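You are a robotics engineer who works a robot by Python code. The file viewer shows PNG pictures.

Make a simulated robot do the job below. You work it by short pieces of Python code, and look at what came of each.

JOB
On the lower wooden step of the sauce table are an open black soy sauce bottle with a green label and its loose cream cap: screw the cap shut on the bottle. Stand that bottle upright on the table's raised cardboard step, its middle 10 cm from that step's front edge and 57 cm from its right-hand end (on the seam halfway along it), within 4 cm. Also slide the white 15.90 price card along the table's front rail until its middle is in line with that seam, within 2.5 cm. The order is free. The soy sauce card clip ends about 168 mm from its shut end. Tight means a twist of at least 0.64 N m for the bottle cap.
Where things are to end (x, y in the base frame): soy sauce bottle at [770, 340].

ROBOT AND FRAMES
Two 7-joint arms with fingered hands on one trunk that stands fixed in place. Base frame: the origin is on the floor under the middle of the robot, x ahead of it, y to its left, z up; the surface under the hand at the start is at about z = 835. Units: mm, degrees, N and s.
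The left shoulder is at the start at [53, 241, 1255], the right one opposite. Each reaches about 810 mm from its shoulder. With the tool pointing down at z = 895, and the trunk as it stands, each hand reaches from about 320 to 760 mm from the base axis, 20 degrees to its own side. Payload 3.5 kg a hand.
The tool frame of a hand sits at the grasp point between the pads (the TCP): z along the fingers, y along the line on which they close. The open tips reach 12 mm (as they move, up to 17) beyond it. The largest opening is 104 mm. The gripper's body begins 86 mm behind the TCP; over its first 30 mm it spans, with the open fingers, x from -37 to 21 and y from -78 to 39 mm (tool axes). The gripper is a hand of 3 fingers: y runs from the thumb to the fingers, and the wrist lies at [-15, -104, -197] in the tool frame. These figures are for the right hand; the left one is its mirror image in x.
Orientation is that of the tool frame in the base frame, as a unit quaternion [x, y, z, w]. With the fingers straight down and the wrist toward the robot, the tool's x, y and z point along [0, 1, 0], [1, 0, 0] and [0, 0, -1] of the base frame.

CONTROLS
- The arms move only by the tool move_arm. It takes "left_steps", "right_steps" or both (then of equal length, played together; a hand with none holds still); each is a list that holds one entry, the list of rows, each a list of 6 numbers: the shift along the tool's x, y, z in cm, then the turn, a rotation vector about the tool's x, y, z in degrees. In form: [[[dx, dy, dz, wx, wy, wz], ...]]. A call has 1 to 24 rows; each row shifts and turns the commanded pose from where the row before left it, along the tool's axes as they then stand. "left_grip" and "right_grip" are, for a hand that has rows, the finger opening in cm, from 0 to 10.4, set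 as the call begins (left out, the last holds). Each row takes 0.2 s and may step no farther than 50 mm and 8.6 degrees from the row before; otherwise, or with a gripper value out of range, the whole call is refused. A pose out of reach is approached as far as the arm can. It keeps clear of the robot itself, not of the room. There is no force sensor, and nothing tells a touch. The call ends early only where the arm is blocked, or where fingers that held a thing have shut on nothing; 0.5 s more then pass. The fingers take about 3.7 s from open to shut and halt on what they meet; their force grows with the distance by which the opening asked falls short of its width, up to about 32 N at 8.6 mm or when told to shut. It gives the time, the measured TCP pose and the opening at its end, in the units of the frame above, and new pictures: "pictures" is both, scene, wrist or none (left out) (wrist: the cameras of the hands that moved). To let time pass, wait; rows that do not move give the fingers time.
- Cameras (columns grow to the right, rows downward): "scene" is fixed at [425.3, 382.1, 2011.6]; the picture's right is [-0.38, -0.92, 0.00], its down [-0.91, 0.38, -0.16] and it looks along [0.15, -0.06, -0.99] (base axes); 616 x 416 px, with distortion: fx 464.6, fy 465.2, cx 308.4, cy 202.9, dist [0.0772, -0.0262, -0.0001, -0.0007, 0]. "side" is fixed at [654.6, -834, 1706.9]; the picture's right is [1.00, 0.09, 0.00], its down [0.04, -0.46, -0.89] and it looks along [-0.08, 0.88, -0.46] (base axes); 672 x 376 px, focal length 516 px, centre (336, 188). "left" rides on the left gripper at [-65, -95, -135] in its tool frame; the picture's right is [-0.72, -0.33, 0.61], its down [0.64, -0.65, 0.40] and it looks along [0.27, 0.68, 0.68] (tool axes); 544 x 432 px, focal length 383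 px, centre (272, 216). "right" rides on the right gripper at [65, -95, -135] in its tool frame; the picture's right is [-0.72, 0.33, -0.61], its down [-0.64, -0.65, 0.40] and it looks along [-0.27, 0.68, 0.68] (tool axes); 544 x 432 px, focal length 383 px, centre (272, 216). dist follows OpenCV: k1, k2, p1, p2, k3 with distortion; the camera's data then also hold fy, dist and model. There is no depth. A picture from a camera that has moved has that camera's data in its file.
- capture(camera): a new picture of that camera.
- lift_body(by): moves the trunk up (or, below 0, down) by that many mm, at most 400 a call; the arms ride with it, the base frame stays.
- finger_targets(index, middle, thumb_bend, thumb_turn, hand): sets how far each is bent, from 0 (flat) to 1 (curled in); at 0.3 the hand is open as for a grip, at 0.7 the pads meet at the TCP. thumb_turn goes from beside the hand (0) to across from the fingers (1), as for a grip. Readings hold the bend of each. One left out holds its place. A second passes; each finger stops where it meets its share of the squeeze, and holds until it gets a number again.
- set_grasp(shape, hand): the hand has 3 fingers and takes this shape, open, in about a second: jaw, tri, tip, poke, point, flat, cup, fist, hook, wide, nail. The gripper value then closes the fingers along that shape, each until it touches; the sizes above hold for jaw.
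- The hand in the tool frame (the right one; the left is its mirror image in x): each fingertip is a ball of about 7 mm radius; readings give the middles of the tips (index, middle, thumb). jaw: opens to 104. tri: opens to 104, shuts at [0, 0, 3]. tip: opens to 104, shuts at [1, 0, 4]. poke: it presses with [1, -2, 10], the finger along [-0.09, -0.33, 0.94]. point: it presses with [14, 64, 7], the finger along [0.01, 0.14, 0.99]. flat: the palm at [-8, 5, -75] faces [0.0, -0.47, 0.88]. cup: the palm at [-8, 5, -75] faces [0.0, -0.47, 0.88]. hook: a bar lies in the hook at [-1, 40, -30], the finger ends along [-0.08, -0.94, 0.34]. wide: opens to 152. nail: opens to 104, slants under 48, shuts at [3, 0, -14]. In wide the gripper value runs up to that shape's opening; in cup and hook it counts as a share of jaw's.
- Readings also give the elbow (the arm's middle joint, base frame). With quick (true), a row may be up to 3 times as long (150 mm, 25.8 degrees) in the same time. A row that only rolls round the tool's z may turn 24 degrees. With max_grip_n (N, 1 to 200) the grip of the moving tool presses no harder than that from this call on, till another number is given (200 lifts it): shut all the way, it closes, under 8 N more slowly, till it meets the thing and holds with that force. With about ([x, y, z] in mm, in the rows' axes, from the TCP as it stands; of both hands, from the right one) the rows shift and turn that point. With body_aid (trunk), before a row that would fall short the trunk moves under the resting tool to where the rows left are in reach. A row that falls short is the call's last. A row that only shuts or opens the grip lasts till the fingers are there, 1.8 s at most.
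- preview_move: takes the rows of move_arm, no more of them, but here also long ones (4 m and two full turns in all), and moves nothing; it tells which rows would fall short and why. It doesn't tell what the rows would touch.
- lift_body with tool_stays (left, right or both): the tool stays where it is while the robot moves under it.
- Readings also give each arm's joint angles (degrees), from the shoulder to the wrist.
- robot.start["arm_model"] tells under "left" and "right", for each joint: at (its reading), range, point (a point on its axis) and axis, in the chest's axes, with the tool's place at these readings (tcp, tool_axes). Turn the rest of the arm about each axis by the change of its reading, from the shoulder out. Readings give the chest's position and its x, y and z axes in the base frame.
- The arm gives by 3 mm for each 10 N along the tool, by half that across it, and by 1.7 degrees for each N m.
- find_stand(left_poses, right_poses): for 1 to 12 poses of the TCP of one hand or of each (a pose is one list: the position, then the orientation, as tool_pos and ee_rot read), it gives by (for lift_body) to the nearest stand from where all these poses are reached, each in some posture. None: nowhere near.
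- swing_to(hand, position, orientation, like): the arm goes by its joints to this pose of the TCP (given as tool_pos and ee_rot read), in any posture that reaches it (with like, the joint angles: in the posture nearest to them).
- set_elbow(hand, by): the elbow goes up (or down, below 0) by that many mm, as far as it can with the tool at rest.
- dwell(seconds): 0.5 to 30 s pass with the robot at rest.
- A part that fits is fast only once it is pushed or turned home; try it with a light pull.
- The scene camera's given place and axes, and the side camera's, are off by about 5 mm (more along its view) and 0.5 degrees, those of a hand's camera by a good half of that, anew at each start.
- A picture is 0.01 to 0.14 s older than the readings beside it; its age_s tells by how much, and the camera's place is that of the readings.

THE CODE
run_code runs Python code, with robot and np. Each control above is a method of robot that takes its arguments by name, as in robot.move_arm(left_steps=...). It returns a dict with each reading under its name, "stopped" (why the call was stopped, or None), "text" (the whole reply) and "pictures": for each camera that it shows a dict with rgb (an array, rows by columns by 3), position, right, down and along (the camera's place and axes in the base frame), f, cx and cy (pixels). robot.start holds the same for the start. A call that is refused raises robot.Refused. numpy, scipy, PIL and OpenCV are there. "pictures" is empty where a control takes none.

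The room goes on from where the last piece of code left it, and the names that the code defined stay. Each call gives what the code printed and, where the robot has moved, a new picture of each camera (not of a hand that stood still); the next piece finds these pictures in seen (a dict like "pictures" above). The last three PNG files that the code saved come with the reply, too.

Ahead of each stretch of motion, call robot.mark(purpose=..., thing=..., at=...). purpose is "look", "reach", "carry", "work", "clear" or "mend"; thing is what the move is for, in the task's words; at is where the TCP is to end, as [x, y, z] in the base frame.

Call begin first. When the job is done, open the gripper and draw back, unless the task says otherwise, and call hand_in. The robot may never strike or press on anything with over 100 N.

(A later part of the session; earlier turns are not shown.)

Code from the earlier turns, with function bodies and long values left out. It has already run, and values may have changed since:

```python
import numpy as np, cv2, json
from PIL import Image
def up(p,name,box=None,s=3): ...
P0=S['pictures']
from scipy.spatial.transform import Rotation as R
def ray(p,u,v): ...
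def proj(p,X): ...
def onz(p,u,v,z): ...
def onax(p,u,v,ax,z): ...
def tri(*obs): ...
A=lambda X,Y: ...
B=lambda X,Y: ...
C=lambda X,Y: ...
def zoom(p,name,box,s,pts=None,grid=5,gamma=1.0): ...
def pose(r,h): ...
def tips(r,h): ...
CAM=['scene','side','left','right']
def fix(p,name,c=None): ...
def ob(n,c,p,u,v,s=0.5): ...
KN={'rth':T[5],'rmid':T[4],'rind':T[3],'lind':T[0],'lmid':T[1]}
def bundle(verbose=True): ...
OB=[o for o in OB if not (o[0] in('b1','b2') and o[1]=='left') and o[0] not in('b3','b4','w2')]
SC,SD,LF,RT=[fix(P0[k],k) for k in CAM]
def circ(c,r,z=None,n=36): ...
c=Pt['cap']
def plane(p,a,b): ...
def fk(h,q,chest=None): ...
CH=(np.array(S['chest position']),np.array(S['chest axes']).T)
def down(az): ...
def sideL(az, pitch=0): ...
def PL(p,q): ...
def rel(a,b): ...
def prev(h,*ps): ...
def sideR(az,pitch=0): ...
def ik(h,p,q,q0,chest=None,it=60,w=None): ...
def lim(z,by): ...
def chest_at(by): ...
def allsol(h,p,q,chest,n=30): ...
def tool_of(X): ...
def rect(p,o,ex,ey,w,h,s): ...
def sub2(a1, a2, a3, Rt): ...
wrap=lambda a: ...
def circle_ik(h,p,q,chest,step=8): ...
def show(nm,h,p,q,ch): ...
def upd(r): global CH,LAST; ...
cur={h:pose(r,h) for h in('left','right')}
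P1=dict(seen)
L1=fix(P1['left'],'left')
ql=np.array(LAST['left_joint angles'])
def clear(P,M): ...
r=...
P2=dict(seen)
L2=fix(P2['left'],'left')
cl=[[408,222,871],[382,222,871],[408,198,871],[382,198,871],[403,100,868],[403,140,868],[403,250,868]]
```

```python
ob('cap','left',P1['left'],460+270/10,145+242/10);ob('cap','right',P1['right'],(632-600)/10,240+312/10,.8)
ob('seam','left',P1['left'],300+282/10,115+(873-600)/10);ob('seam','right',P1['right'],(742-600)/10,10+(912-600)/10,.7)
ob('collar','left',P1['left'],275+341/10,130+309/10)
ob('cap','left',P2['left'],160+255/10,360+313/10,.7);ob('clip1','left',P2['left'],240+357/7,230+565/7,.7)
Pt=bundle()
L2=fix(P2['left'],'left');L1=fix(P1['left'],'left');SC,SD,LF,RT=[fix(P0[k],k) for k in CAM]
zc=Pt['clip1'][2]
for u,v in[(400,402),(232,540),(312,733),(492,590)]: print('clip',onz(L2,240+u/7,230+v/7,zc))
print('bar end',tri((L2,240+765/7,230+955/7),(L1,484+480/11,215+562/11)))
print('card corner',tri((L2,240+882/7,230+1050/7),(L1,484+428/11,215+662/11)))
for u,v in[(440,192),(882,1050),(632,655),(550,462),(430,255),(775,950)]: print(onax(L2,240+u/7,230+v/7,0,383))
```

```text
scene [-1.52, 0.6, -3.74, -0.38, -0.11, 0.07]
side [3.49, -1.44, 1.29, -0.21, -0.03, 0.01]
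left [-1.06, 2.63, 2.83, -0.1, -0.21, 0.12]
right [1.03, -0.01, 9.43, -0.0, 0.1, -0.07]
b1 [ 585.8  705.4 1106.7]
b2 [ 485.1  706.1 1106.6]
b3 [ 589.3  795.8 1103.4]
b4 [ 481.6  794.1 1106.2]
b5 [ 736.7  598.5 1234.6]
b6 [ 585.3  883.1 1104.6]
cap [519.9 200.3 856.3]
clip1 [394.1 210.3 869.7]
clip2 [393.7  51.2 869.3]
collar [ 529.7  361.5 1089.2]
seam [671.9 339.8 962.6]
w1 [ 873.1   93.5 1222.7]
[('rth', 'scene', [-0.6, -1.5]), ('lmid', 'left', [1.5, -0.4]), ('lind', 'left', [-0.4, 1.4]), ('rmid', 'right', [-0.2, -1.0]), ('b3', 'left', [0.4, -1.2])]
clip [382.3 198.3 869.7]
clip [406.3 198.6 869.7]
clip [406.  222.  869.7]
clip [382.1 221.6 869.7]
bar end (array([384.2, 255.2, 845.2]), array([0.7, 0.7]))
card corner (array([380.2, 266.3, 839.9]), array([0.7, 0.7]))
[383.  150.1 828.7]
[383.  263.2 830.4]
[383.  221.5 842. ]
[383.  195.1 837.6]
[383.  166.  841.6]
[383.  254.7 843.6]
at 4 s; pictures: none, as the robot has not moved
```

```python
from scipy.spatial.transform import Slerp
from scipy.ndimage import gaussian_filter1d
def path(h,wps,step=35,rot=7,n=None,smooth=12,ease=True):
    """poses along waypoints with rounded corners and eased speed"""
    seq=[cur[h]]+[(np.array(p,float),q) for p,q in wps]
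    L=[max(np.linalg.norm(b[0]-a[0])/step,np.degrees((a[1].inv()*b[1]).magnitude())/rot,1e-3) for a,b in zip(seq[:-1],seq[1:])]
    s=np.r_[0,np.cumsum(L)];N=400;t=np.linspace(0,s[-1],N)
    Pp=np.array([np.interp(t,s,[a[0][i] for a in seq]) for i in range(3)]).T
    Q=Slerp(s,R.concatenate([a[1] for a in seq]))(np.clip(t,0,s[-1])).as_quat()
    for i in range(1,N):
        if Q[i]@Q[i-1]<0: Q[i]*=-1
    D=np.c_[Pp,Q]
    if smooth and len(wps)>1:
        sg=smooth/step/s[-1]*N;E=np.r_[2*D[0]-D[:0:-1],D,2*D[-1]-D[-2::-1]]
        D=gaussian_filter1d(E,sg,axis=0,mode='nearest')[N-1:2*N-1]
    if n is None: n=int(np.ceil(s[-1]+(1.4 if ease else 0)))
    w=np.ones(n)
    if ease and n>=4: w[[0,-1]]=.45;w[[1,-2]]=.85
    u=np.cumsum(w)/w.sum()*s[-1]
    X=np.array([np.interp(u,t,D[:,i]) for i in range(7)]).T
    out=[(x[:3],R.from_quat(x[3:])) for x in X];out[-1]=seq[-1]
    return out
def rows_of(h,ps): 
    seq=[cur[h]]+ps;return [rel(a,b) for a,b in zip(seq[:-1],seq[1:])]
def brief(r,hs):
    print('t',r['time'],'stopped',r['stopped'],'chest',r['chest position'])
    for h in hs:
        p,q=pose(r,h)
        print(h,p,'err',p-cur[h][0],np.degrees((q*cur[h][1].inv()).as_rotvec()),'w',r[h+'_gripper_width'],r[h+'_bend'],r[h+'_fingertips'],r[h+'_joint angles'],r[h+'_elbow'])
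    ex=[l for l in r['text'].split('\n') if not l.startswith(('time','left_','right_','trunk','chest'))]
    if ex: print(ex)
def go(left=None,right=None,dry=False,**kw):
    a={};hs=[]
    for h,ps in(('left',left),('right',right)):
        if ps: a[h+'_steps']=[rows_of(h,ps)];hs.append((h,ps))
    if dry:
        t=robot.preview_move(**a)['text'];print({h:len(p) for h,p in hs},[l for l in t.split('\n') if 'fingertips' not in l]);return 'every row is in reach' in t
    r=robot.move_arm(**a,**kw);upd(r)
    for h,ps in hs: cur[h]=ps[-1]
    brief(r,[h for h,_ in hs]);return r
qd=down(-90)
ok=go(left=path('left',[([378,240,905],qd),([379,240,867],qd),([379,382,867],qd)]),dry=True)
if ok:
    r=go(left=path('left',[([378,240,905],qd),([379,241,867],qd)],step=25))
    if r['stopped'] is None and np.linalg.norm(pose(r,'left')[0]-cur['left'][0])<3:
        robot.mark(purpose='work',thing='white 15.90 price card',at=[379,382,867])
        r=go(left=path('left',[([379,382,867],qd)],step=13))
```

```text
{'left': 9} ['every row is in reach']
t 5.4 stopped None chest [55.5, 0.2, 1176.8]
left [379.  241.5 867. ] err [0.  0.5 0. ] [0.1 0.1 0.1] w 103.5 [0.3, 0.3, 0.3, 0.97] [[-5.8, 58.0, 2.7], [10.6, 58.8, 3.9], [0.5, -58.8, 2.1]] [28.5, 57.2, -24.3, 116.8, 91.1, -79.9, -53.0] [161.0, 490.5, 1018.7]
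["left joints allow a turn about the tool's z of: [160.0, -80.0]"]
t 8.4 stopped None chest [55.7, 0.1, 1176.7]
left [377.8 383.3 868. ] err [-1.2  1.3  1. ] [0.1 0.  0.1] w 103.7 [0.3, 0.3, 0.3, 0.97] [[-5.8, 58.0, 2.7], [10.6, 58.8, 3.9], [0.5, -58.8, 2.1]] [16.4, 70.9, -11.3, 100.0, 106.9, -82.3, -79.2] [116.4, 522.2, 1073.0]
["left joints allow a turn about the tool's z of: [130.0, -150.0]"]
at 9 s; pictures: scene, left, side
```

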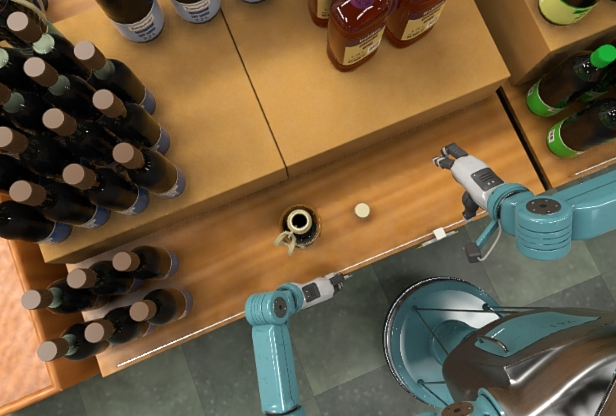

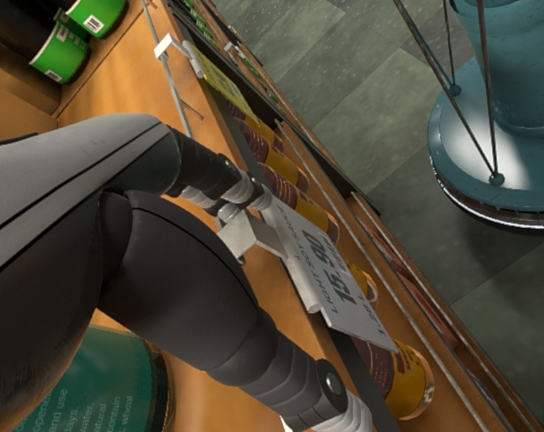

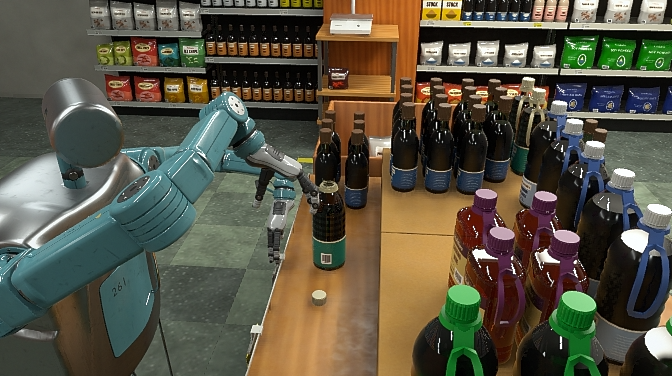

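```python
P3=dict(seen);L3=fix(P3['left'],'left')
zoom(L3,'a.png',(200,185,320,305),8,[[406,352,870],[382,352,870],[406,328,870],[382,328,870]],gamma=.8)
print(onz(L3,255.5,240.5,869.7),onax(L3,309,313,0,384))
BC=np.array([529.7,361.5])
qg=sideL(-58,15);zh=np.array([np.cos(np.radians(-58)),np.sin(np.radians(-58)),0]);yh=qg.apply([0,1,0])
G=np.r_[BC,910]+13*zh-3*yh
PRE=G-115*zh+[0,0,5]
print(G,PRE)
# hand as balls (left, tool frame): x,y,z,r
HB=np.array([[-6,58,3,8],[11,59,4,8],[14,66,-14,9],[15,65,-43,10],[-10,55,-40,10],[0,-59,2,9],[0,-50,-22,10],[-5,-38,-55,14],[-8,-28,-85,17],[10,30,-85,20],[-8,30,-85,18],[10,-20,-110,25],[15,-65,-140,40],[15,-104,-197,48],[-65,-95,-135,22]],float)
def clr(p,q,bc=BC):
    X=p+q.apply(HB[:,:3]);r=HB[:,3]
    db=(np.hypot(X[:,0]-bc[0],X[:,1]-bc[1])-46-r).min()
    dh=(np.sqrt((X[:,0]-497)**2+(X[:,1]-414)**2+np.maximum(965-X[:,2],0)**2)-20-r).min()
    dr=(np.hypot(X[:,0]-401,X[:,2]-866)-4-r).min()
    return np.round([db,dh,dr])
qm=Slerp([0,1],R.concatenate([qd,qg]))
pl=path('left',[([378,377,895],qd),([385,430,925],qm(.25)),([415,480,925],qm(.65)),(PRE,qg)],step=25,rot=7.6,smooth=8)
print(len(pl))
for p,q in pl: print(p,clr(p,q))
cur['right']=(np.array([467.3,82.7,1180.1]),down(0))
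qc=down(40);CAP=np.array([520.2,200.2])
CG=np.r_[CAP,855]+1.5*qc.apply([1,0,0])
pr=path('right',[(CG+[0,0,55],qc)],n=len(pl))
go(left=pl,right=pr,dry=True)
```

```text
[383.  351.5 869.7] [384.  387.8 845.7]
[534.  348.9 910. ] [473.1 446.4 915. ]
21
[378.6 380.1 877.6] [74. 48.  2.]
[378.4 379.7 894.3] [74. 49. 15.]
[379.7 389.9 902.3] [67. 57. 25.]
[381.2 401.4 908.8] [62. 57. 33.]
[382.7 412.9 915.3] [53. 48. 38.]
[384.3 424.3 921.8] [48. 44. 43.]
[387.1 433.4 924.9] [46. 31. 46.]
[391.2 440.3 925. ] [43. 22. 45.]
[395.2 447.1 925. ] [43. 19. 45.]
[399.3 453.8 925. ] [46. 16. 44.]
[403.4 460.6 925. ] [51. 19. 44.]
[407.5 467.4 925. ] [56. 26. 43.]
[411.5 474.2 925. ] [62. 29. 43.]
[416.7 478.4 924.7] [66. 33. 41.]
[425.3 474.  923.2] [64. 32. 36.]
[434.3 468.8 921.7] [61. 33. 32.]
[443.4 463.6 920.1] [59. 35. 30.]
[452.4 458.4 918.6] [59. 39. 30.]
[461.4 453.2 917. ] [58. 44. 33.]
[469.  448.8 915.7] [58. 49. 37.]
[473.1 446.4 915. ] [58. 51. 39.]
{'left': 21, 'right': 21} ['every row is in reach']
at 9 s; pictures: scene, side, a.png
```

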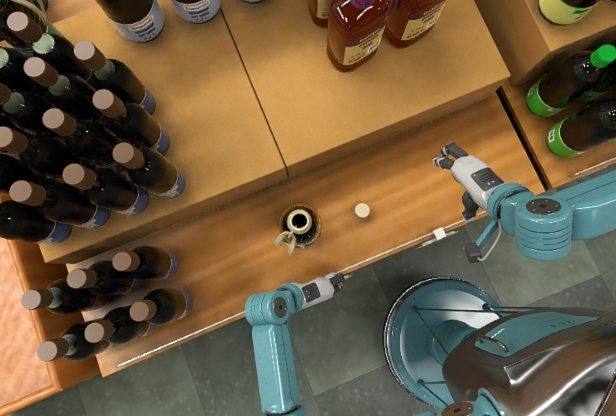

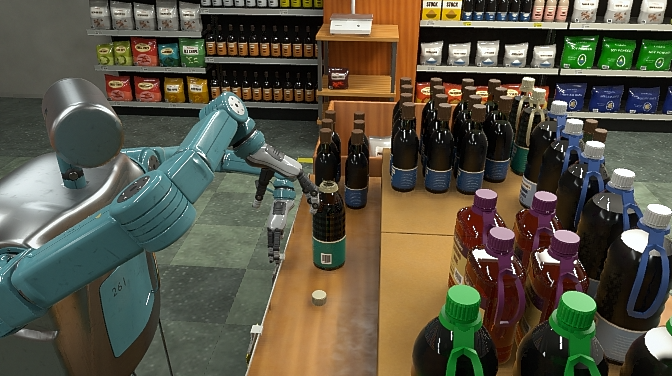

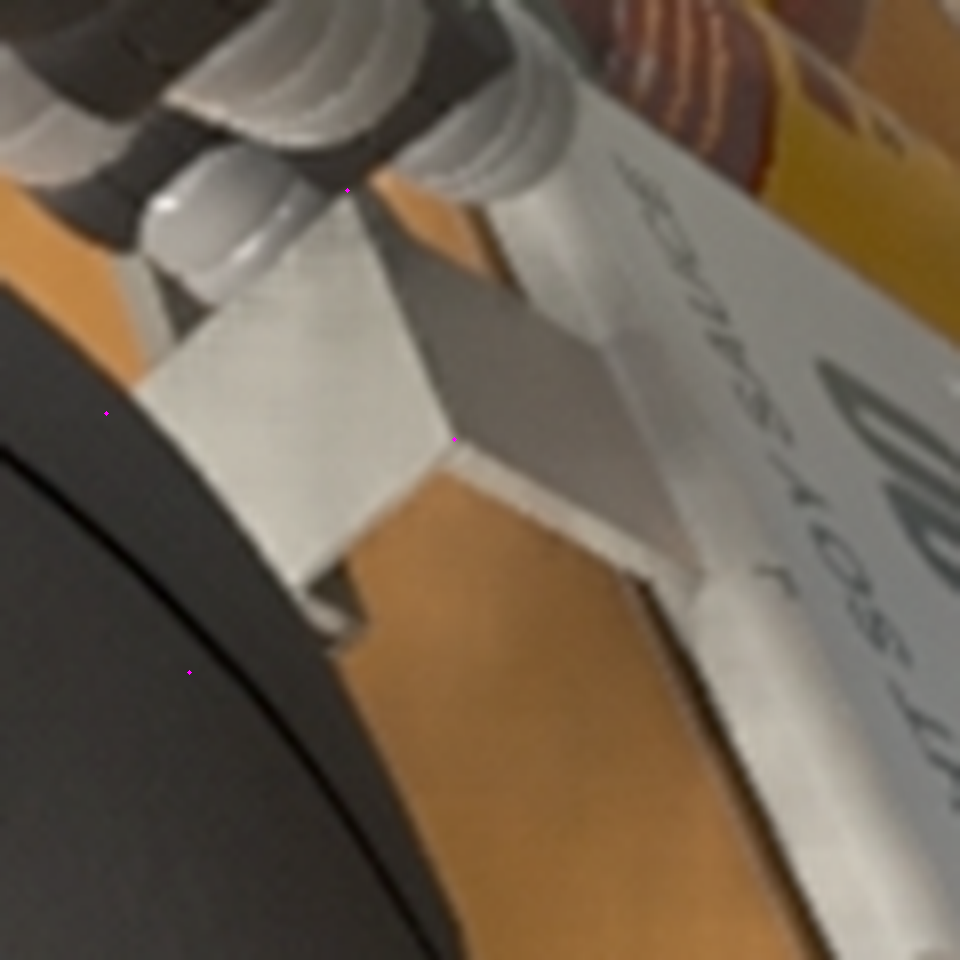

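```python
pl=path('left',[([379,376,875],qd),([377,378,897],qd),([375,432,922],qm(.25)),([412,482,920],qm(.65)),(PRE,qg)],step=25,rot=7.6,smooth=6)
print(len(pl),np.min([clr(p,q) for p,q in pl[2:]],axis=0),pl[0][0],pl[1][0])
pr=path('right',[(CG+[0,0,50],qc)],n=len(pl))
if go(left=pl,right=pr,dry=True):
    robot.mark(purpose='reach',thing='soy sauce bottle (left hand) and its cream cap (right hand)',at=[float(v) for v in G])
    r=go(left=pl,right=pr,right_grip=6.0)
```

```text
21 [50. 23. 25.] [378.7 377.4 876.3] [377.2 378.8 894.8]
{'left': 21, 'right': 21} ['every row is in reach']
t 13.1 stopped None chest [55.7, 0.2, 1176.5]
left [473.2 446.1 914.4] err [ 0.1 -0.3 -0.6] [-0.1 -0.2  0.3] w 103.7 [0.3, 0.3, 0.3, 0.97] [[-5.8, 58.0, 2.7], [10.6, 58.8, 3.9], [0.5, -58.8, 2.1]] [-19.5, 52.2, 22.0, 94.5, 136.0, -29.4, -4.1] [15.7, 484.3, 1004.9]
right [518.8 202.6 906.8] err [-0.4  1.3  1.8] [ 0.1 -0.3 -0.1] w 60.2 [0.47, 0.47, 0.47, 1.0] [[6.4, 36.6, 3.9], [-11.0, 37.4, 3.7], [-0.3, -37.4, 2.9]] [90.5, -13.9, -93.1, 62.5, -122.4, 57.0, -134.4] [357.1, -141.2, 1130.3]
["left joints allow a turn about the tool's z of: [80.0, -120.0]", "right joints allow a turn about the tool's z of: [30.0, -20.0]"]
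at 13 s; pictures: scene, right, left, side
```

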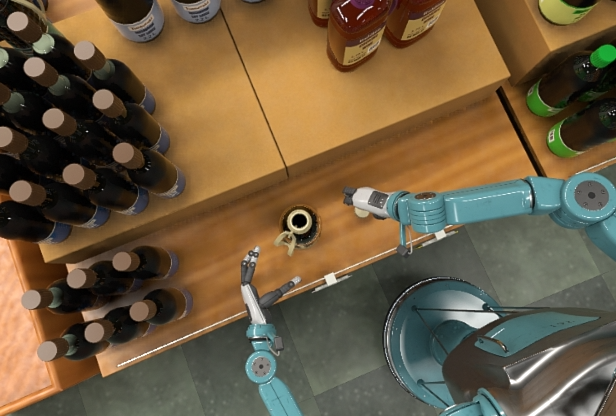

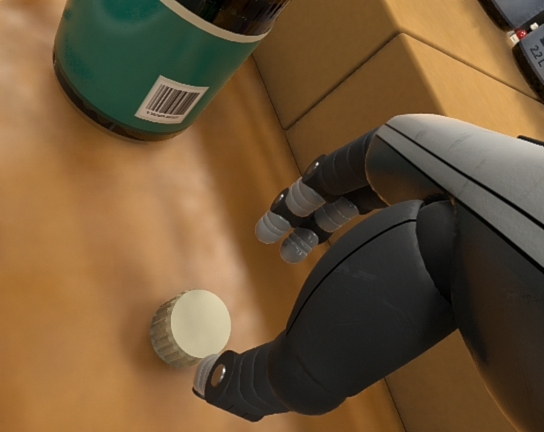

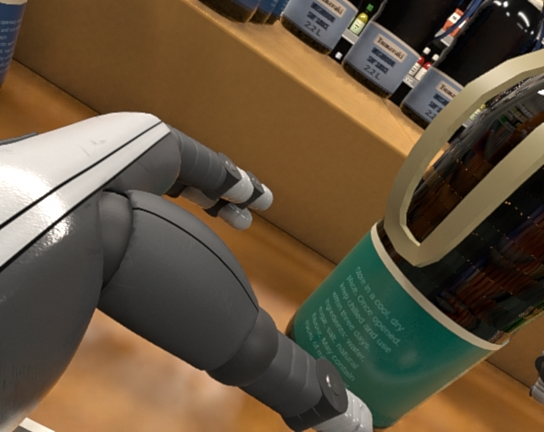

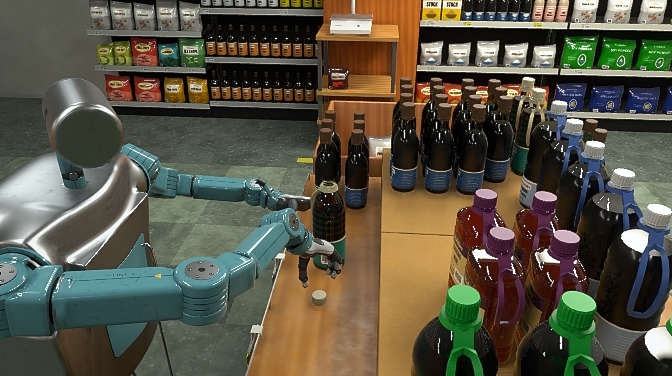

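```python
P4=dict(seen);r4=LAST;L4=fix(P4['left'],'left');R4=fix(P4['right'],'right')
c=Pt['cap']
zoom(R4,'a.png',(135,200,330,410),5.5,np.r_[circ(c,17.5),circ(c,19,835),tips(r4,'right')],gamma=.8)
zoom(R4,'b.png',(40,0,440,160),3.5,np.r_[circ(BC,45.5,937),circ(BC,45.5,853),[Pt['seam']],[[671.5,340,835]]],gamma=.8)
zoom(L4,'c.png',(270,40,544,432),3,np.r_[circ(BC,45.5,937),circ(BC,45.5,853)],gamma=.8)
print(tri((L4,418,258),(LF,310+425/6.5,160+682/6.5)))
```

```text
(array([494.4, 402.5, 953.2]), array([3.5, 3.5]))
at 13 s; pictures: a.png, b.png, c.png
```

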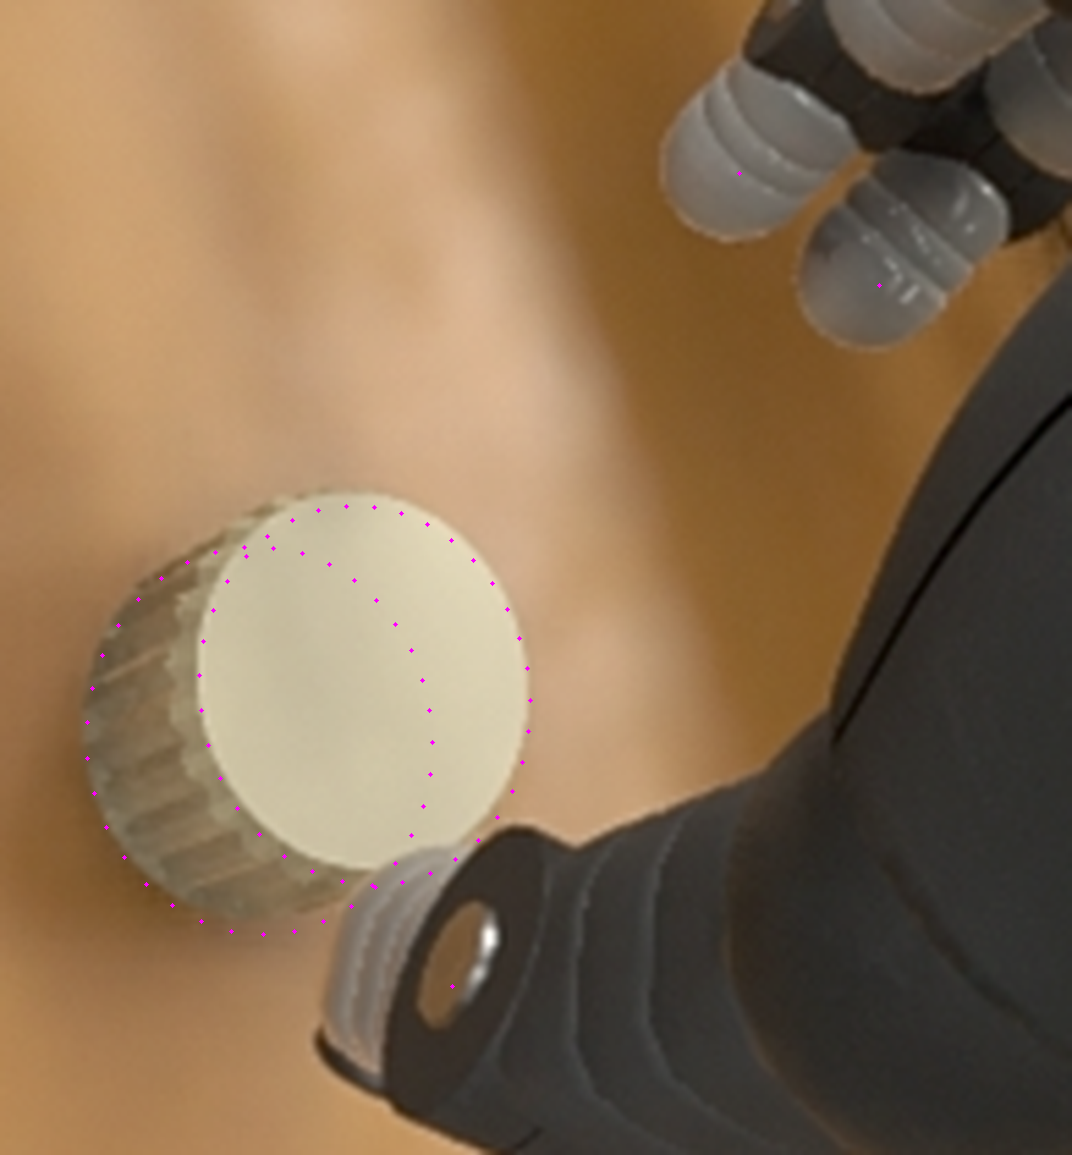

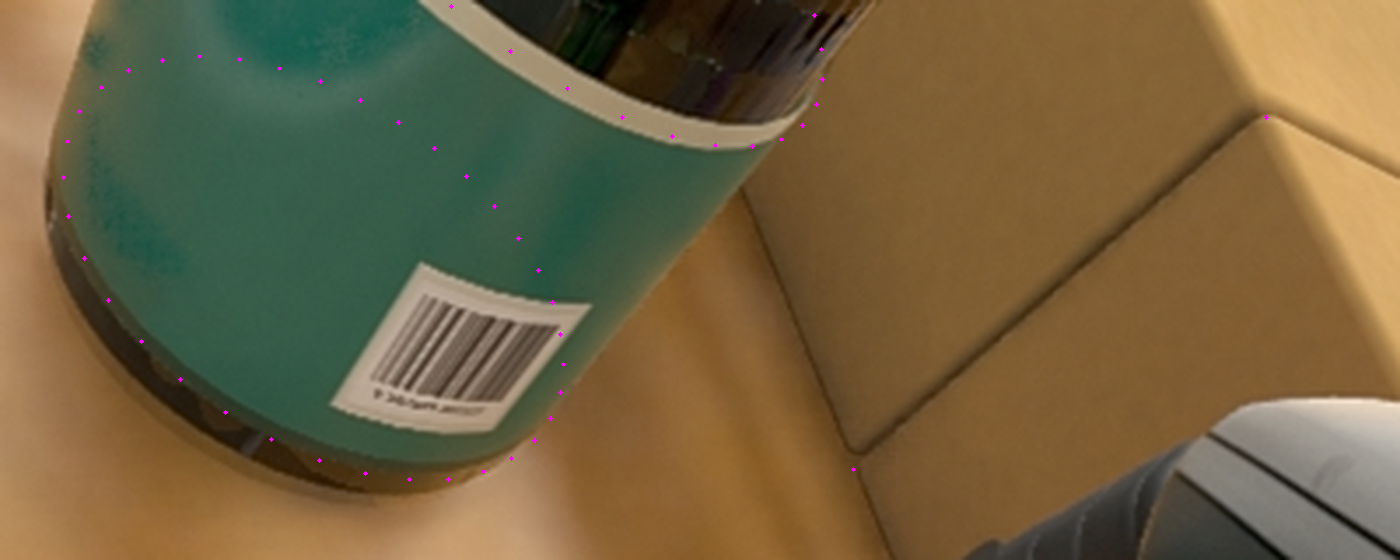

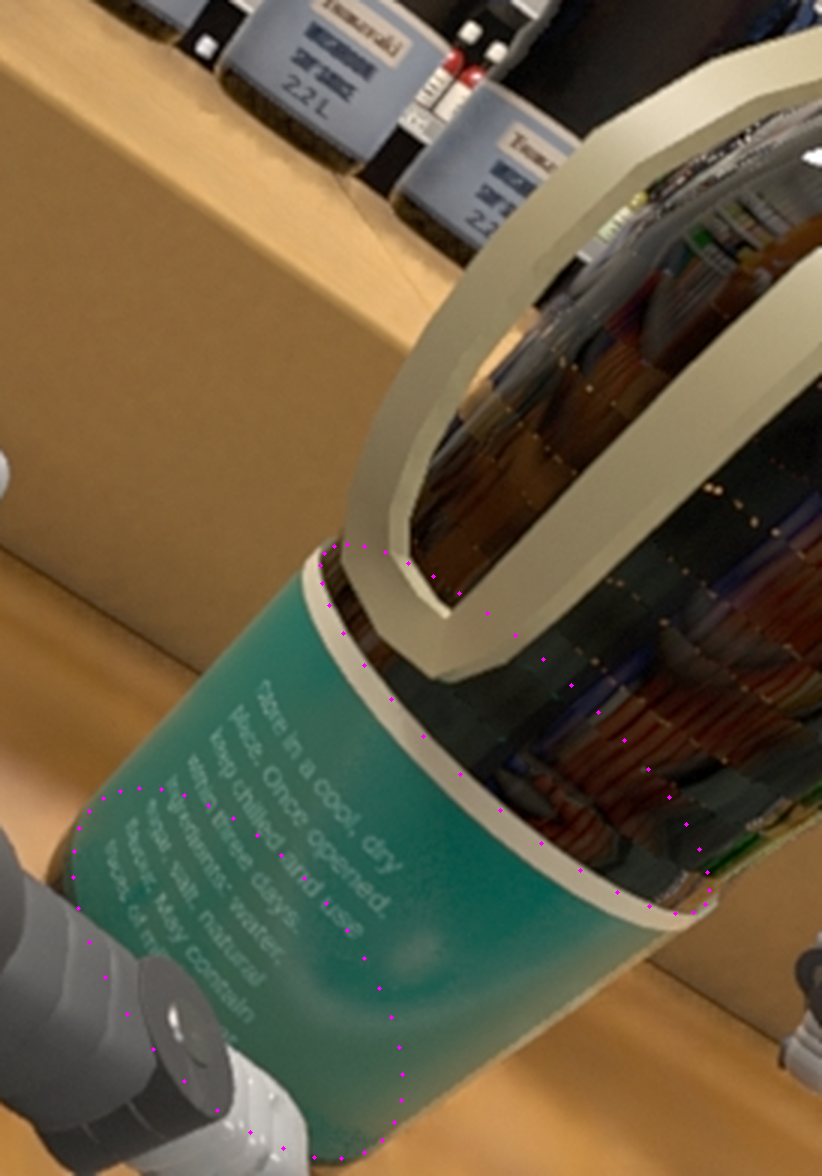

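```python
OB=[o for o in OB if o[0]!='w1' and not(o[0] in('rmid','rind') and o[1]=='right')]
T4=tips(r4,'right');KN['ri4']=T4[0];KN['rm4']=T4[1]
ob('ri4','right',P4['right'],135+734/5.5,200+167/5.5,.7);ob('rm4','right',P4['right'],135+870/5.5,200+277/5.5,.7)
ob('cap','right',P4['right'],135+363/5.5,200+681/5.5,1);ob('seam','right',P4['right'],40+1262/3.5,110/3.5,1)
ob('seamb','right',P4['right'],40+857/3.5,456/3.5,1);ob('seamb','scene',*A(243,188),1);ob('seamb','side',*B(800,490),3)
Pt=bundle()
SC,SD,LF,RT=[fix(P0[k],k) for k in CAM];R4=fix(P4['right'],'right');c=Pt['cap']
zoom(R4,'a.png',(135,200,330,410),5.5,np.r_[circ(c,17.5),circ(c,19,835),tips(r4,'right')],gamma=.8)
```

```text
scene [-1.32, -0.19, -2.44, -0.45, -0.1, 0.09]
side [3.36, -0.46, 4.01, -0.18, -0.05, 0.12]
left [-1.1, 2.42, 3.07, -0.12, -0.18, 0.16]
right [1.87, 0.66, 8.4, 0.02, 0.04, -0.04]
b1 [ 585.4  704.8 1106.6]
b2 [ 484.8  705.4 1106.9]
b3 [ 588.8  794.9 1103.7]
b4 [ 481.4  793.3 1106.5]
b5 [ 736.3  598.  1233.9]
b6 [ 584.9  882.1 1104.9]
cap [519.2 200.3 856.8]
clip1 [393.6 210.6 870.4]
clip2 [393.1  51.7 870.1]
collar [ 529.3  361.3 1089.4]
seam [670.8 339.6 963.5]
seamb [670.1 340.5 839.6]
[('rth', 'scene', [-0.5, -1.7]), ('lmid', 'left', [1.3, -0.1]), ('lind', 'left', [-0.5, 1.6]), ('b3', 'left', [0.4, -1.1]), ('seamb', 'side', [-0.9, 21.9])]
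at 13 s; pictures: a.png
```

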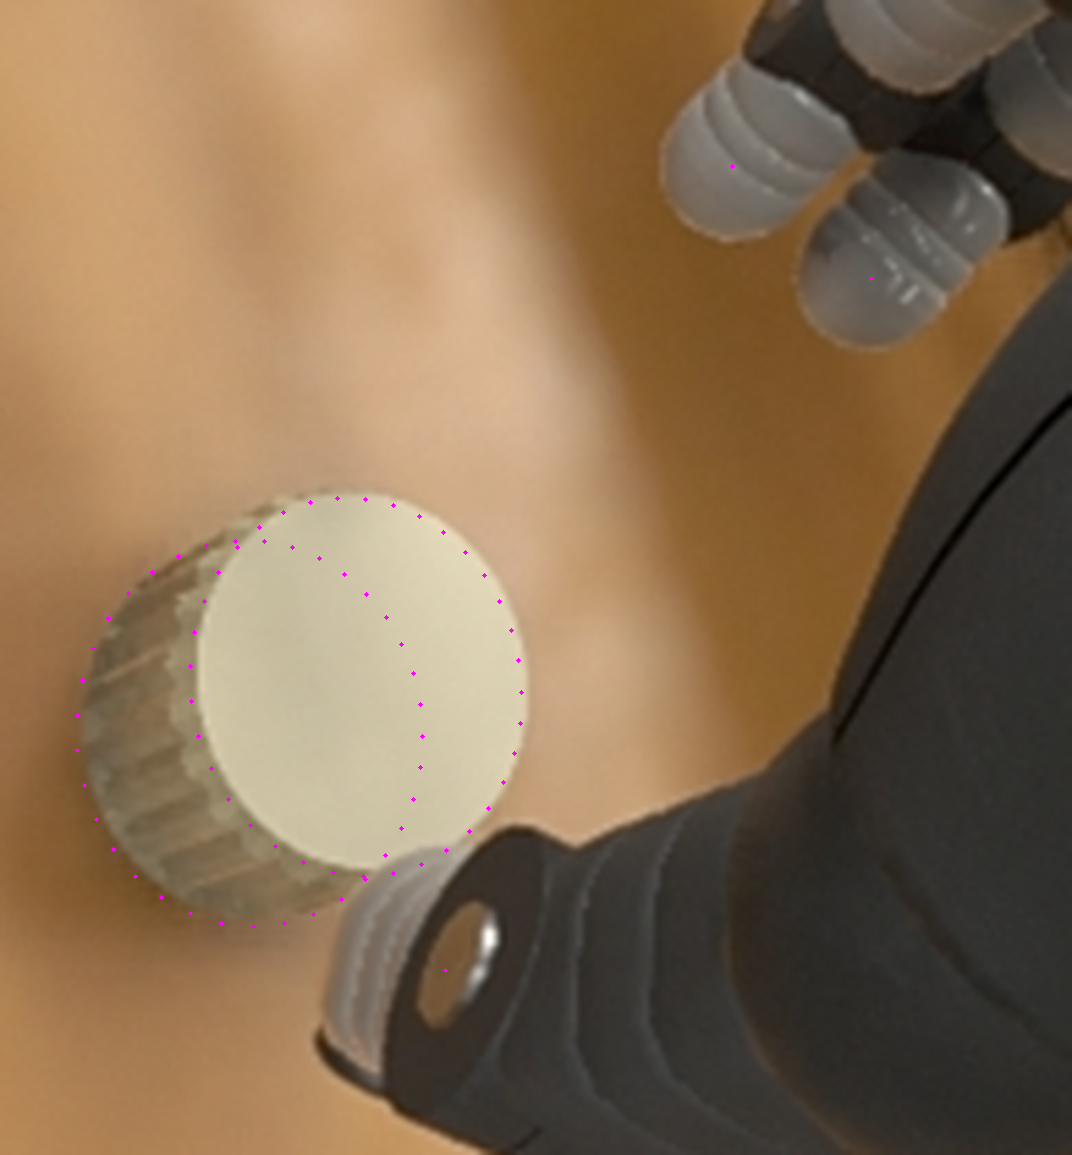

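```python
OB=[o for o in OB if not(o[0]=='seamb' and o[1]=='side')]
cur['right']=(cur['right'][0]+np.array([-0.3,0.9,1.3]),cur['right'][1])
CAP=np.array([519.7,200.4]);CG=np.r_[CAP,849.5]+1.5*qc.apply([1,0,0])
r=robot.set_grasp(shape='wide',hand='left');upd(r);brief(r,['left'])
pl=path('left',[(G,qg)],step=18);pr=path('right',[(CG,qc)],n=len(pl))
if go(left=pl,right=pr,dry=True): r=go(left=pl,right=pr)
```

```text
t 14.0 stopped None chest [55.7, 0.2, 1176.5]
left [473.2 446.2 914.5] err [ 0.1 -0.2 -0.5] [-0.1 -0.3  0.2] w 150.8 [0.14, 0.16, 0.0, 1.0] [[-5.9, 81.8, -13.9], [10.8, 81.8, -11.5], [0.4, -83.1, -14.0]] [-19.4, 52.2, 22.0, 94.5, 136.0, -29.5, -4.2] [13.7, 483.9, 1005.2]
{'left': 8, 'right': 8} ['every row is in reach']
t 16.1 stopped None chest [55.4, 0.2, 1177.2]
left [533.7 349.7 909.9] err [-0.3  0.8 -0.1] [-0.  -0.2  0.1] w 151.6 [0.14, 0.16, 0.0, 1.0] [[-5.5, 82.6, -14.3], [11.3, 83.3, -12.8], [0.5, -84.4, -15.4]] [-2.3, 58.2, -5.7, 101.2, 128.7, -7.4, 6.1] [69.6, 494.9, 1008.2]
right [520.5 201.8 847.9] err [ 1.8  0.3 -1.6] [ 0.1 -0.3 -0.1] w 60.2 [0.47, 0.47, 0.47, 1.0] [[6.4, 36.6, 3.9], [-11.0, 37.4, 3.7], [-0.3, -37.4, 2.9]] [82.0, -15.3, -93.3, 57.1, -129.4, 52.9, -136.1] [346.4, -132.7, 1088.6]
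["left joints allow a turn about the tool's z of: [100.0, -10.0]", "right joints allow a turn about the tool's z of: [20.0, -20.0]"]
at 16 s; pictures: scene, right, left, side
```

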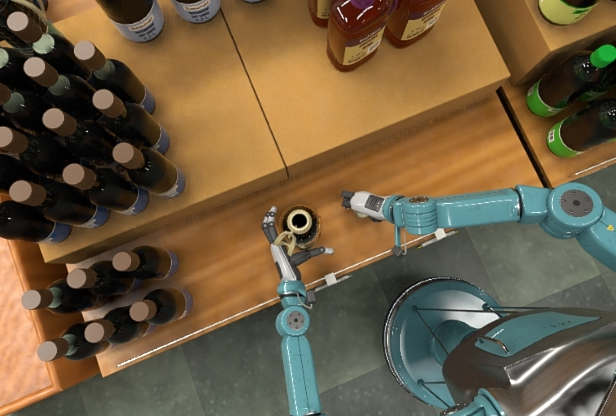

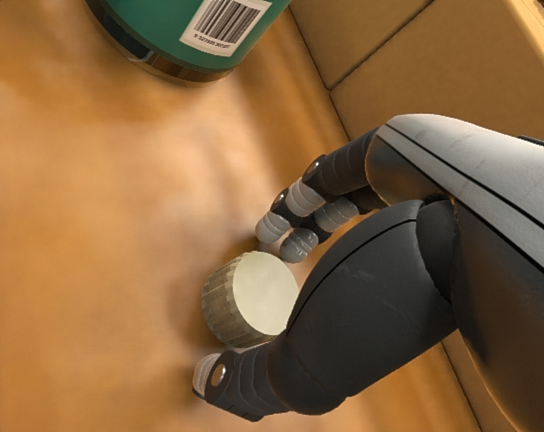

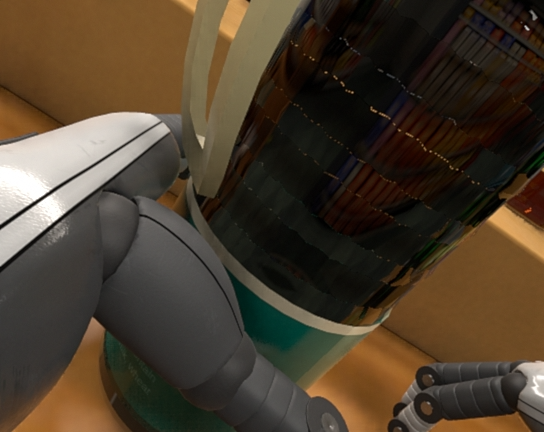

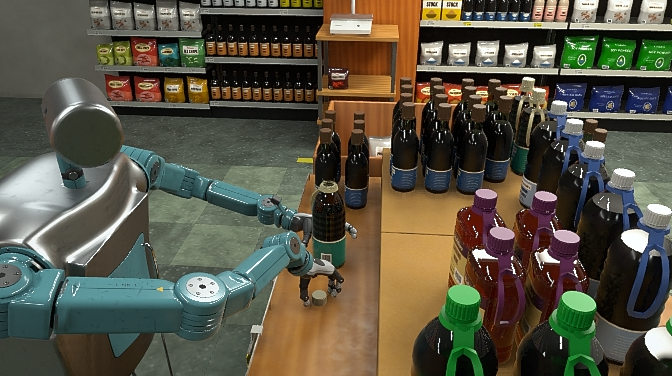

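```python
P5=dict(seen)
a=zoom(fix(P5['scene'],'scene'),None,(250,190,350,300),7,circ(Pt['collar'],17),gamma=.8)
r=go(left=[cur['left']],right=[cur['right']],left_grip=0,right_grip=0,pictures='both')
P6=r['pictures'];print(P6.keys())
b_=zoom(fix(P6['scene'],'scene'),None,(250,190,350,300),7,circ(Pt['collar'],17),gamma=.8)
Image.fromarray(np.hstack([a,b_])).save('a.png')
```

```text
t 19.1 stopped None chest [55.2, 0.2, 1177.2]
left [532.4 349.5 911.7] err [-1.6  0.6  1.7] [-0.1 -0.3  0.2] w 88.3 [0.34, 0.36, 0.35, 0.98] [[-5.0, 55.4, 2.0], [10.6, 52.7, 4.1], [-0.1, -46.5, 3.5]] [-2.6, 58.1, -5.5, 101.3, 128.7, -7.4, 5.9] [71.8, 496.5, 1008.6]
right [520.4 201.8 848.1] err [ 1.7  0.3 -1.4] [ 0.1 -0.3 -0.1] w 27.2 [0.6, 0.6, 0.56, 1.0] [[6.5, 19.7, 2.9], [-11.4, 20.1, 2.6], [0.2, -24.5, 2.6]] [82.0, -15.3, -93.3, 57.1, -129.4, 52.9, -136.1] [347.6, -135.1, 1090.2]
["left joints allow a turn about the tool's z of: [100.0, -10.0]", "right joints allow a turn about the tool's z of: [20.0, -20.0]"]
dict_keys(['scene', 'right', 'left'])
at 19 s; pictures: scene, right, left, side, a.png
```

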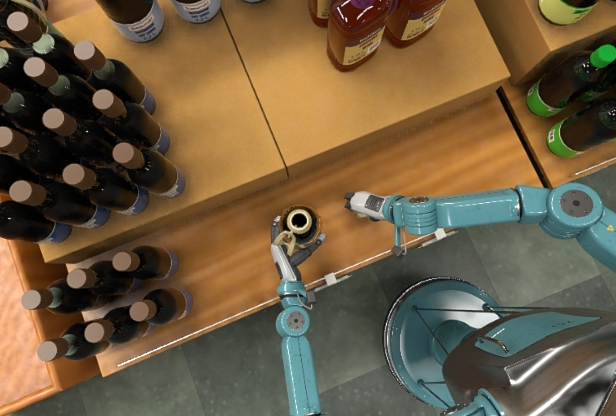

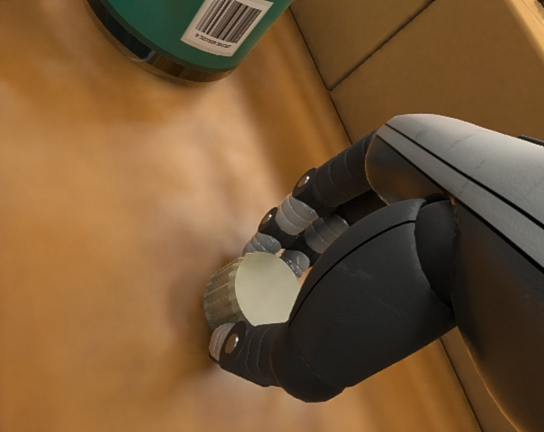

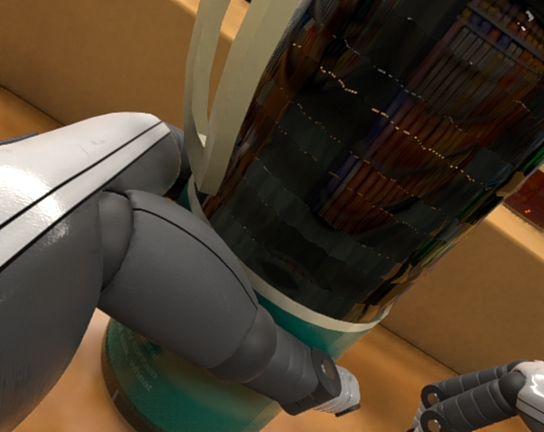

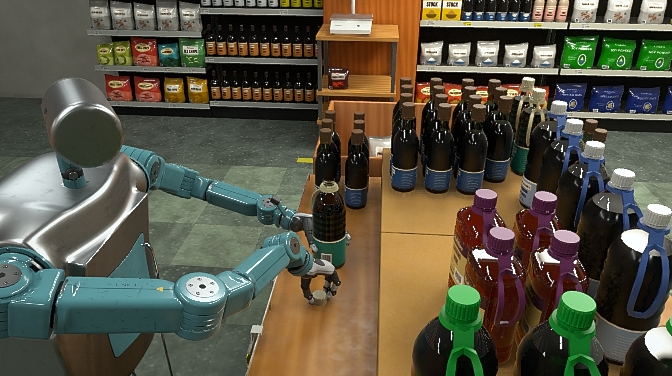

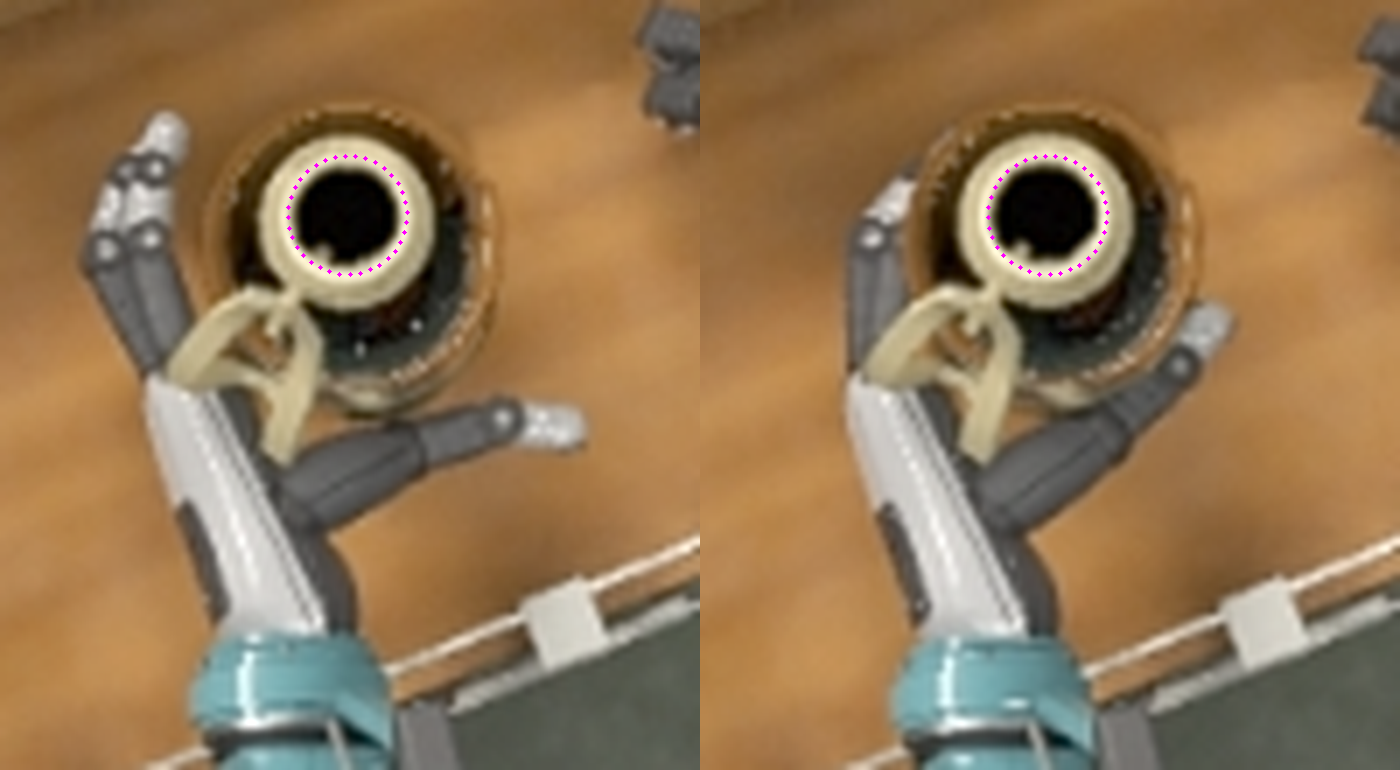

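```python
r6=LAST
pL,qL=pose(r6,'left')
# bottle foot in the commanded left tool frame
BF=qg.inv().apply(np.r_[BC,835]-G)
def holdpose(x,y,z,az):
    q=sideL(az,15);return np.array([x,y,z],float)-q.apply(BF),q
for bp in[(490,0),(480,20),(480,-20),(480,-50),(510,-30)]:
    res=[]
    for az in(60,65,70,75):
        res.append('in reach'==prev('right',([*bp,1165],down(55)),([*bp,1108],down(az)))['text'][13:21])
    res2=[]
    for az in(-70,-80,-90,-100,-110,-120,-130):
        res2.append('in reach'==prev('right',([*bp,1165],down(55)),([*bp,1108],down(60)),([*bp,1108],down(0)),([*bp,1105],down(az)))['text'][13:21])
    print(bp,res,res2)
    for az in(-58,-70,-85): print('   ',az,prev('left',holdpose(*bp,845,az))['text'].split('\n')[0][:100],[ (round(m),x,e) for m,x,e in circle_ik('left',*holdpose(*bp,845,az),CH)[:1]])
```

```text
(490, 0) [True, True, False, False] [True, True, True, True, False, False, False]
    -58 every row is in reach [(36, array([ 20. ,  13.1, -47.7, 107.2, -33.3, -40.7, 131.1]), array([152.1, 288.5, 885. ]))]
    -70 every row is in reach [(38, array([ 21.6,  17.9, -43. , 106.4,  -8.7, -28.7, 111.8]), array([160.6, 314.6, 893.1]))]
    -85 left hand would fall short: row 1 (row 1: the arm would meet the other arm; short by 58.0 mm and 4.0 [(43, array([ 25.5,  21.2, -38.1, 101.1,  44.2, -23.6,  63.9]), array([179.5, 333.2, 905.2]))]
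(480, 20) [True, True, False, False] [True, True, True, False, False, False, False]
    -58 every row is in reach [(33, array([ 11.7,  10.5, -38.3, 110.7, -27.7, -35.2, 118.1]), array([112.6, 278. , 875.8]))]
    -70 every row is in reach [(34, array([ 13.6,  14.6, -32.9, 109.5,   5.1, -27.5,  91. ]), array([124. , 301.6, 881.4]))]
    -85 every row is in reach [(40, array([ 18.4,  17.7, -27.6, 103.9,  53.2, -30. ,  48.5]), array([148.6, 319.6, 891. ]))]
(480, -20) [True, True, False, False] [True, True, True, True, True, True, False]
    -58 every row is in reach [(35, array([ 22.2,  12.3, -53.2, 106.6, -37.5, -44.8, 136.2]), array([161.2, 282.5, 886.7]))]
    -70 every row is in reach [(38, array([ 23.5,  17.3, -48.6, 106.5, -17. , -31.6, 120.8]), array([168.5, 310. , 894.4]))]
    -85 every row is in reach [(42, array([ 26.9,  20.9, -43.2, 102. ,  32.2, -22.3,  76.5]), array([184.8, 329.8, 906.2]))]
(480, -50) [True, False, False, False] [True, True, True, True, True, True, True]
    -58 every row is in reach [(31, array([ 26.5,   9.2, -59. , 102.9, -40.1, -49.1, 140.7]), array([180.9, 264.6, 891.3]))]
    -70 every row is in reach [(38, array([ 27.9,  14.6, -54.9, 103.5, -23.5, -35.1, 128.9]), array([188.4, 294.1, 898.3]))]
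    -85 every row is in reach [(44, array([ 35.9,  22.1, -56.8,  99.8,   7.7, -20.6, 108.3]), array([220.6, 331.7, 924.5]))]
(510, -30) [True, False, False, False] [True, True, True, True, True, False, False]
    -58 every row is in reach [(32, array([ 25.7,   8.9, -51.1, 100.6, -34.7, -42.4, 134.2]), array([180. , 265.2, 891. ]))]
    -70 every row is in reach [(41, array([ 32.4,  17.7, -54.1, 100.2, -18.5, -31.7, 129.5]), array([208.3, 310.3, 911.1]))]
    -85 left hand would fall short: row 1 (row 1: the arm would meet the other arm; short by 101.0 mm and 7. [(48, array([ 40.7,  24.7, -57.7,  95.2,  16.6, -16.3, 104.3]), array([238.4, 344.7, 941.1]))]
at 19 s; pictures: scene, side
```

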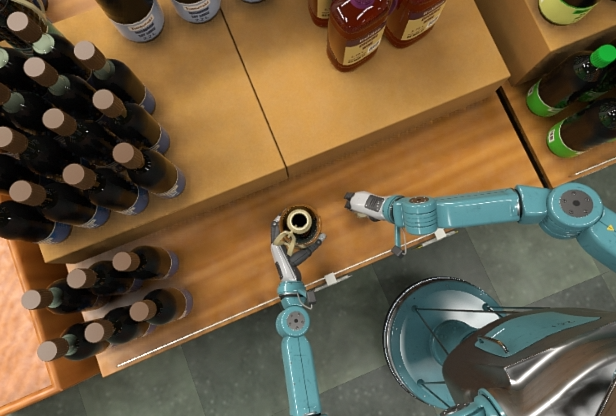

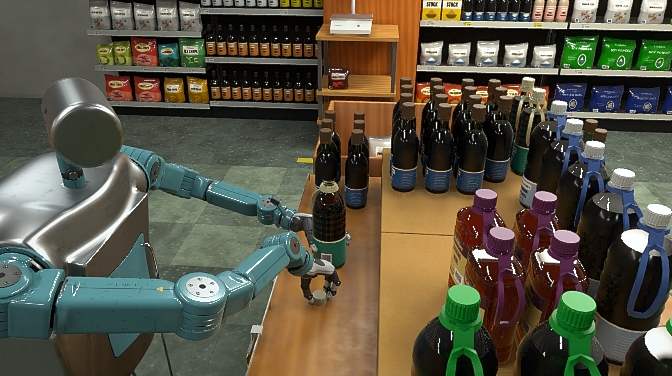

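```python
WS=np.array([480.,-10])
pr=path('right',[(CG+[-3,-6,50],qc),([*WS,1160],down(58))],step=36)
n=len(pr);pl=[cur['left']]*(n-5)+path('left',[holdpose(*BC,849,-58)],n=5)
if go(left=pl,right=pr,dry=True):
    robot.mark(purpose='carry',thing='cream cap and soy sauce bottle, to where both hands reach',at=[480,-10,1160])
    r=go(left=pl,right=pr)
```

```text
{'left': 13, 'right': 13} ['every row is in reach']
t 23.0 stopped None chest [56.3, 1.6, 1175.0]
left [532.2 349.8 923.3] err [-1.8  0.9 -0.7] [-0.2  0.2  0. ] w 86.7 [0.35, 0.36, 0.35, 0.99] [[-3.2, 54.0, 2.2], [13.3, 51.0, 3.7], [2.1, -47.7, 3.7]] [-3.2, 62.3, -6.1, 103.8, 129.7, -4.9, 8.9] [74.0, 505.8, 1024.8]
right [ 481.8  -10.3 1157.6] err [ 1.8 -0.3 -2.4] [ 0.1 -0.1 -0. ] w 24.1 [0.59, 0.6, 0.58, 1.0] [[7.2, 20.6, 3.9], [-10.9, 21.6, 3.4], [-1.0, -23.5, 2.3]] [108.2, 24.8, -66.7, 97.1, -88.6, 80.2, -162.6] [351.0, -342.1, 1231.5]
["left joints allow a turn about the tool's z of: [110.0, -10.0]", "right joints allow a turn about the tool's z of: [150.0, 0.0]"]
at 23 s; pictures: scene, right, left, side
```

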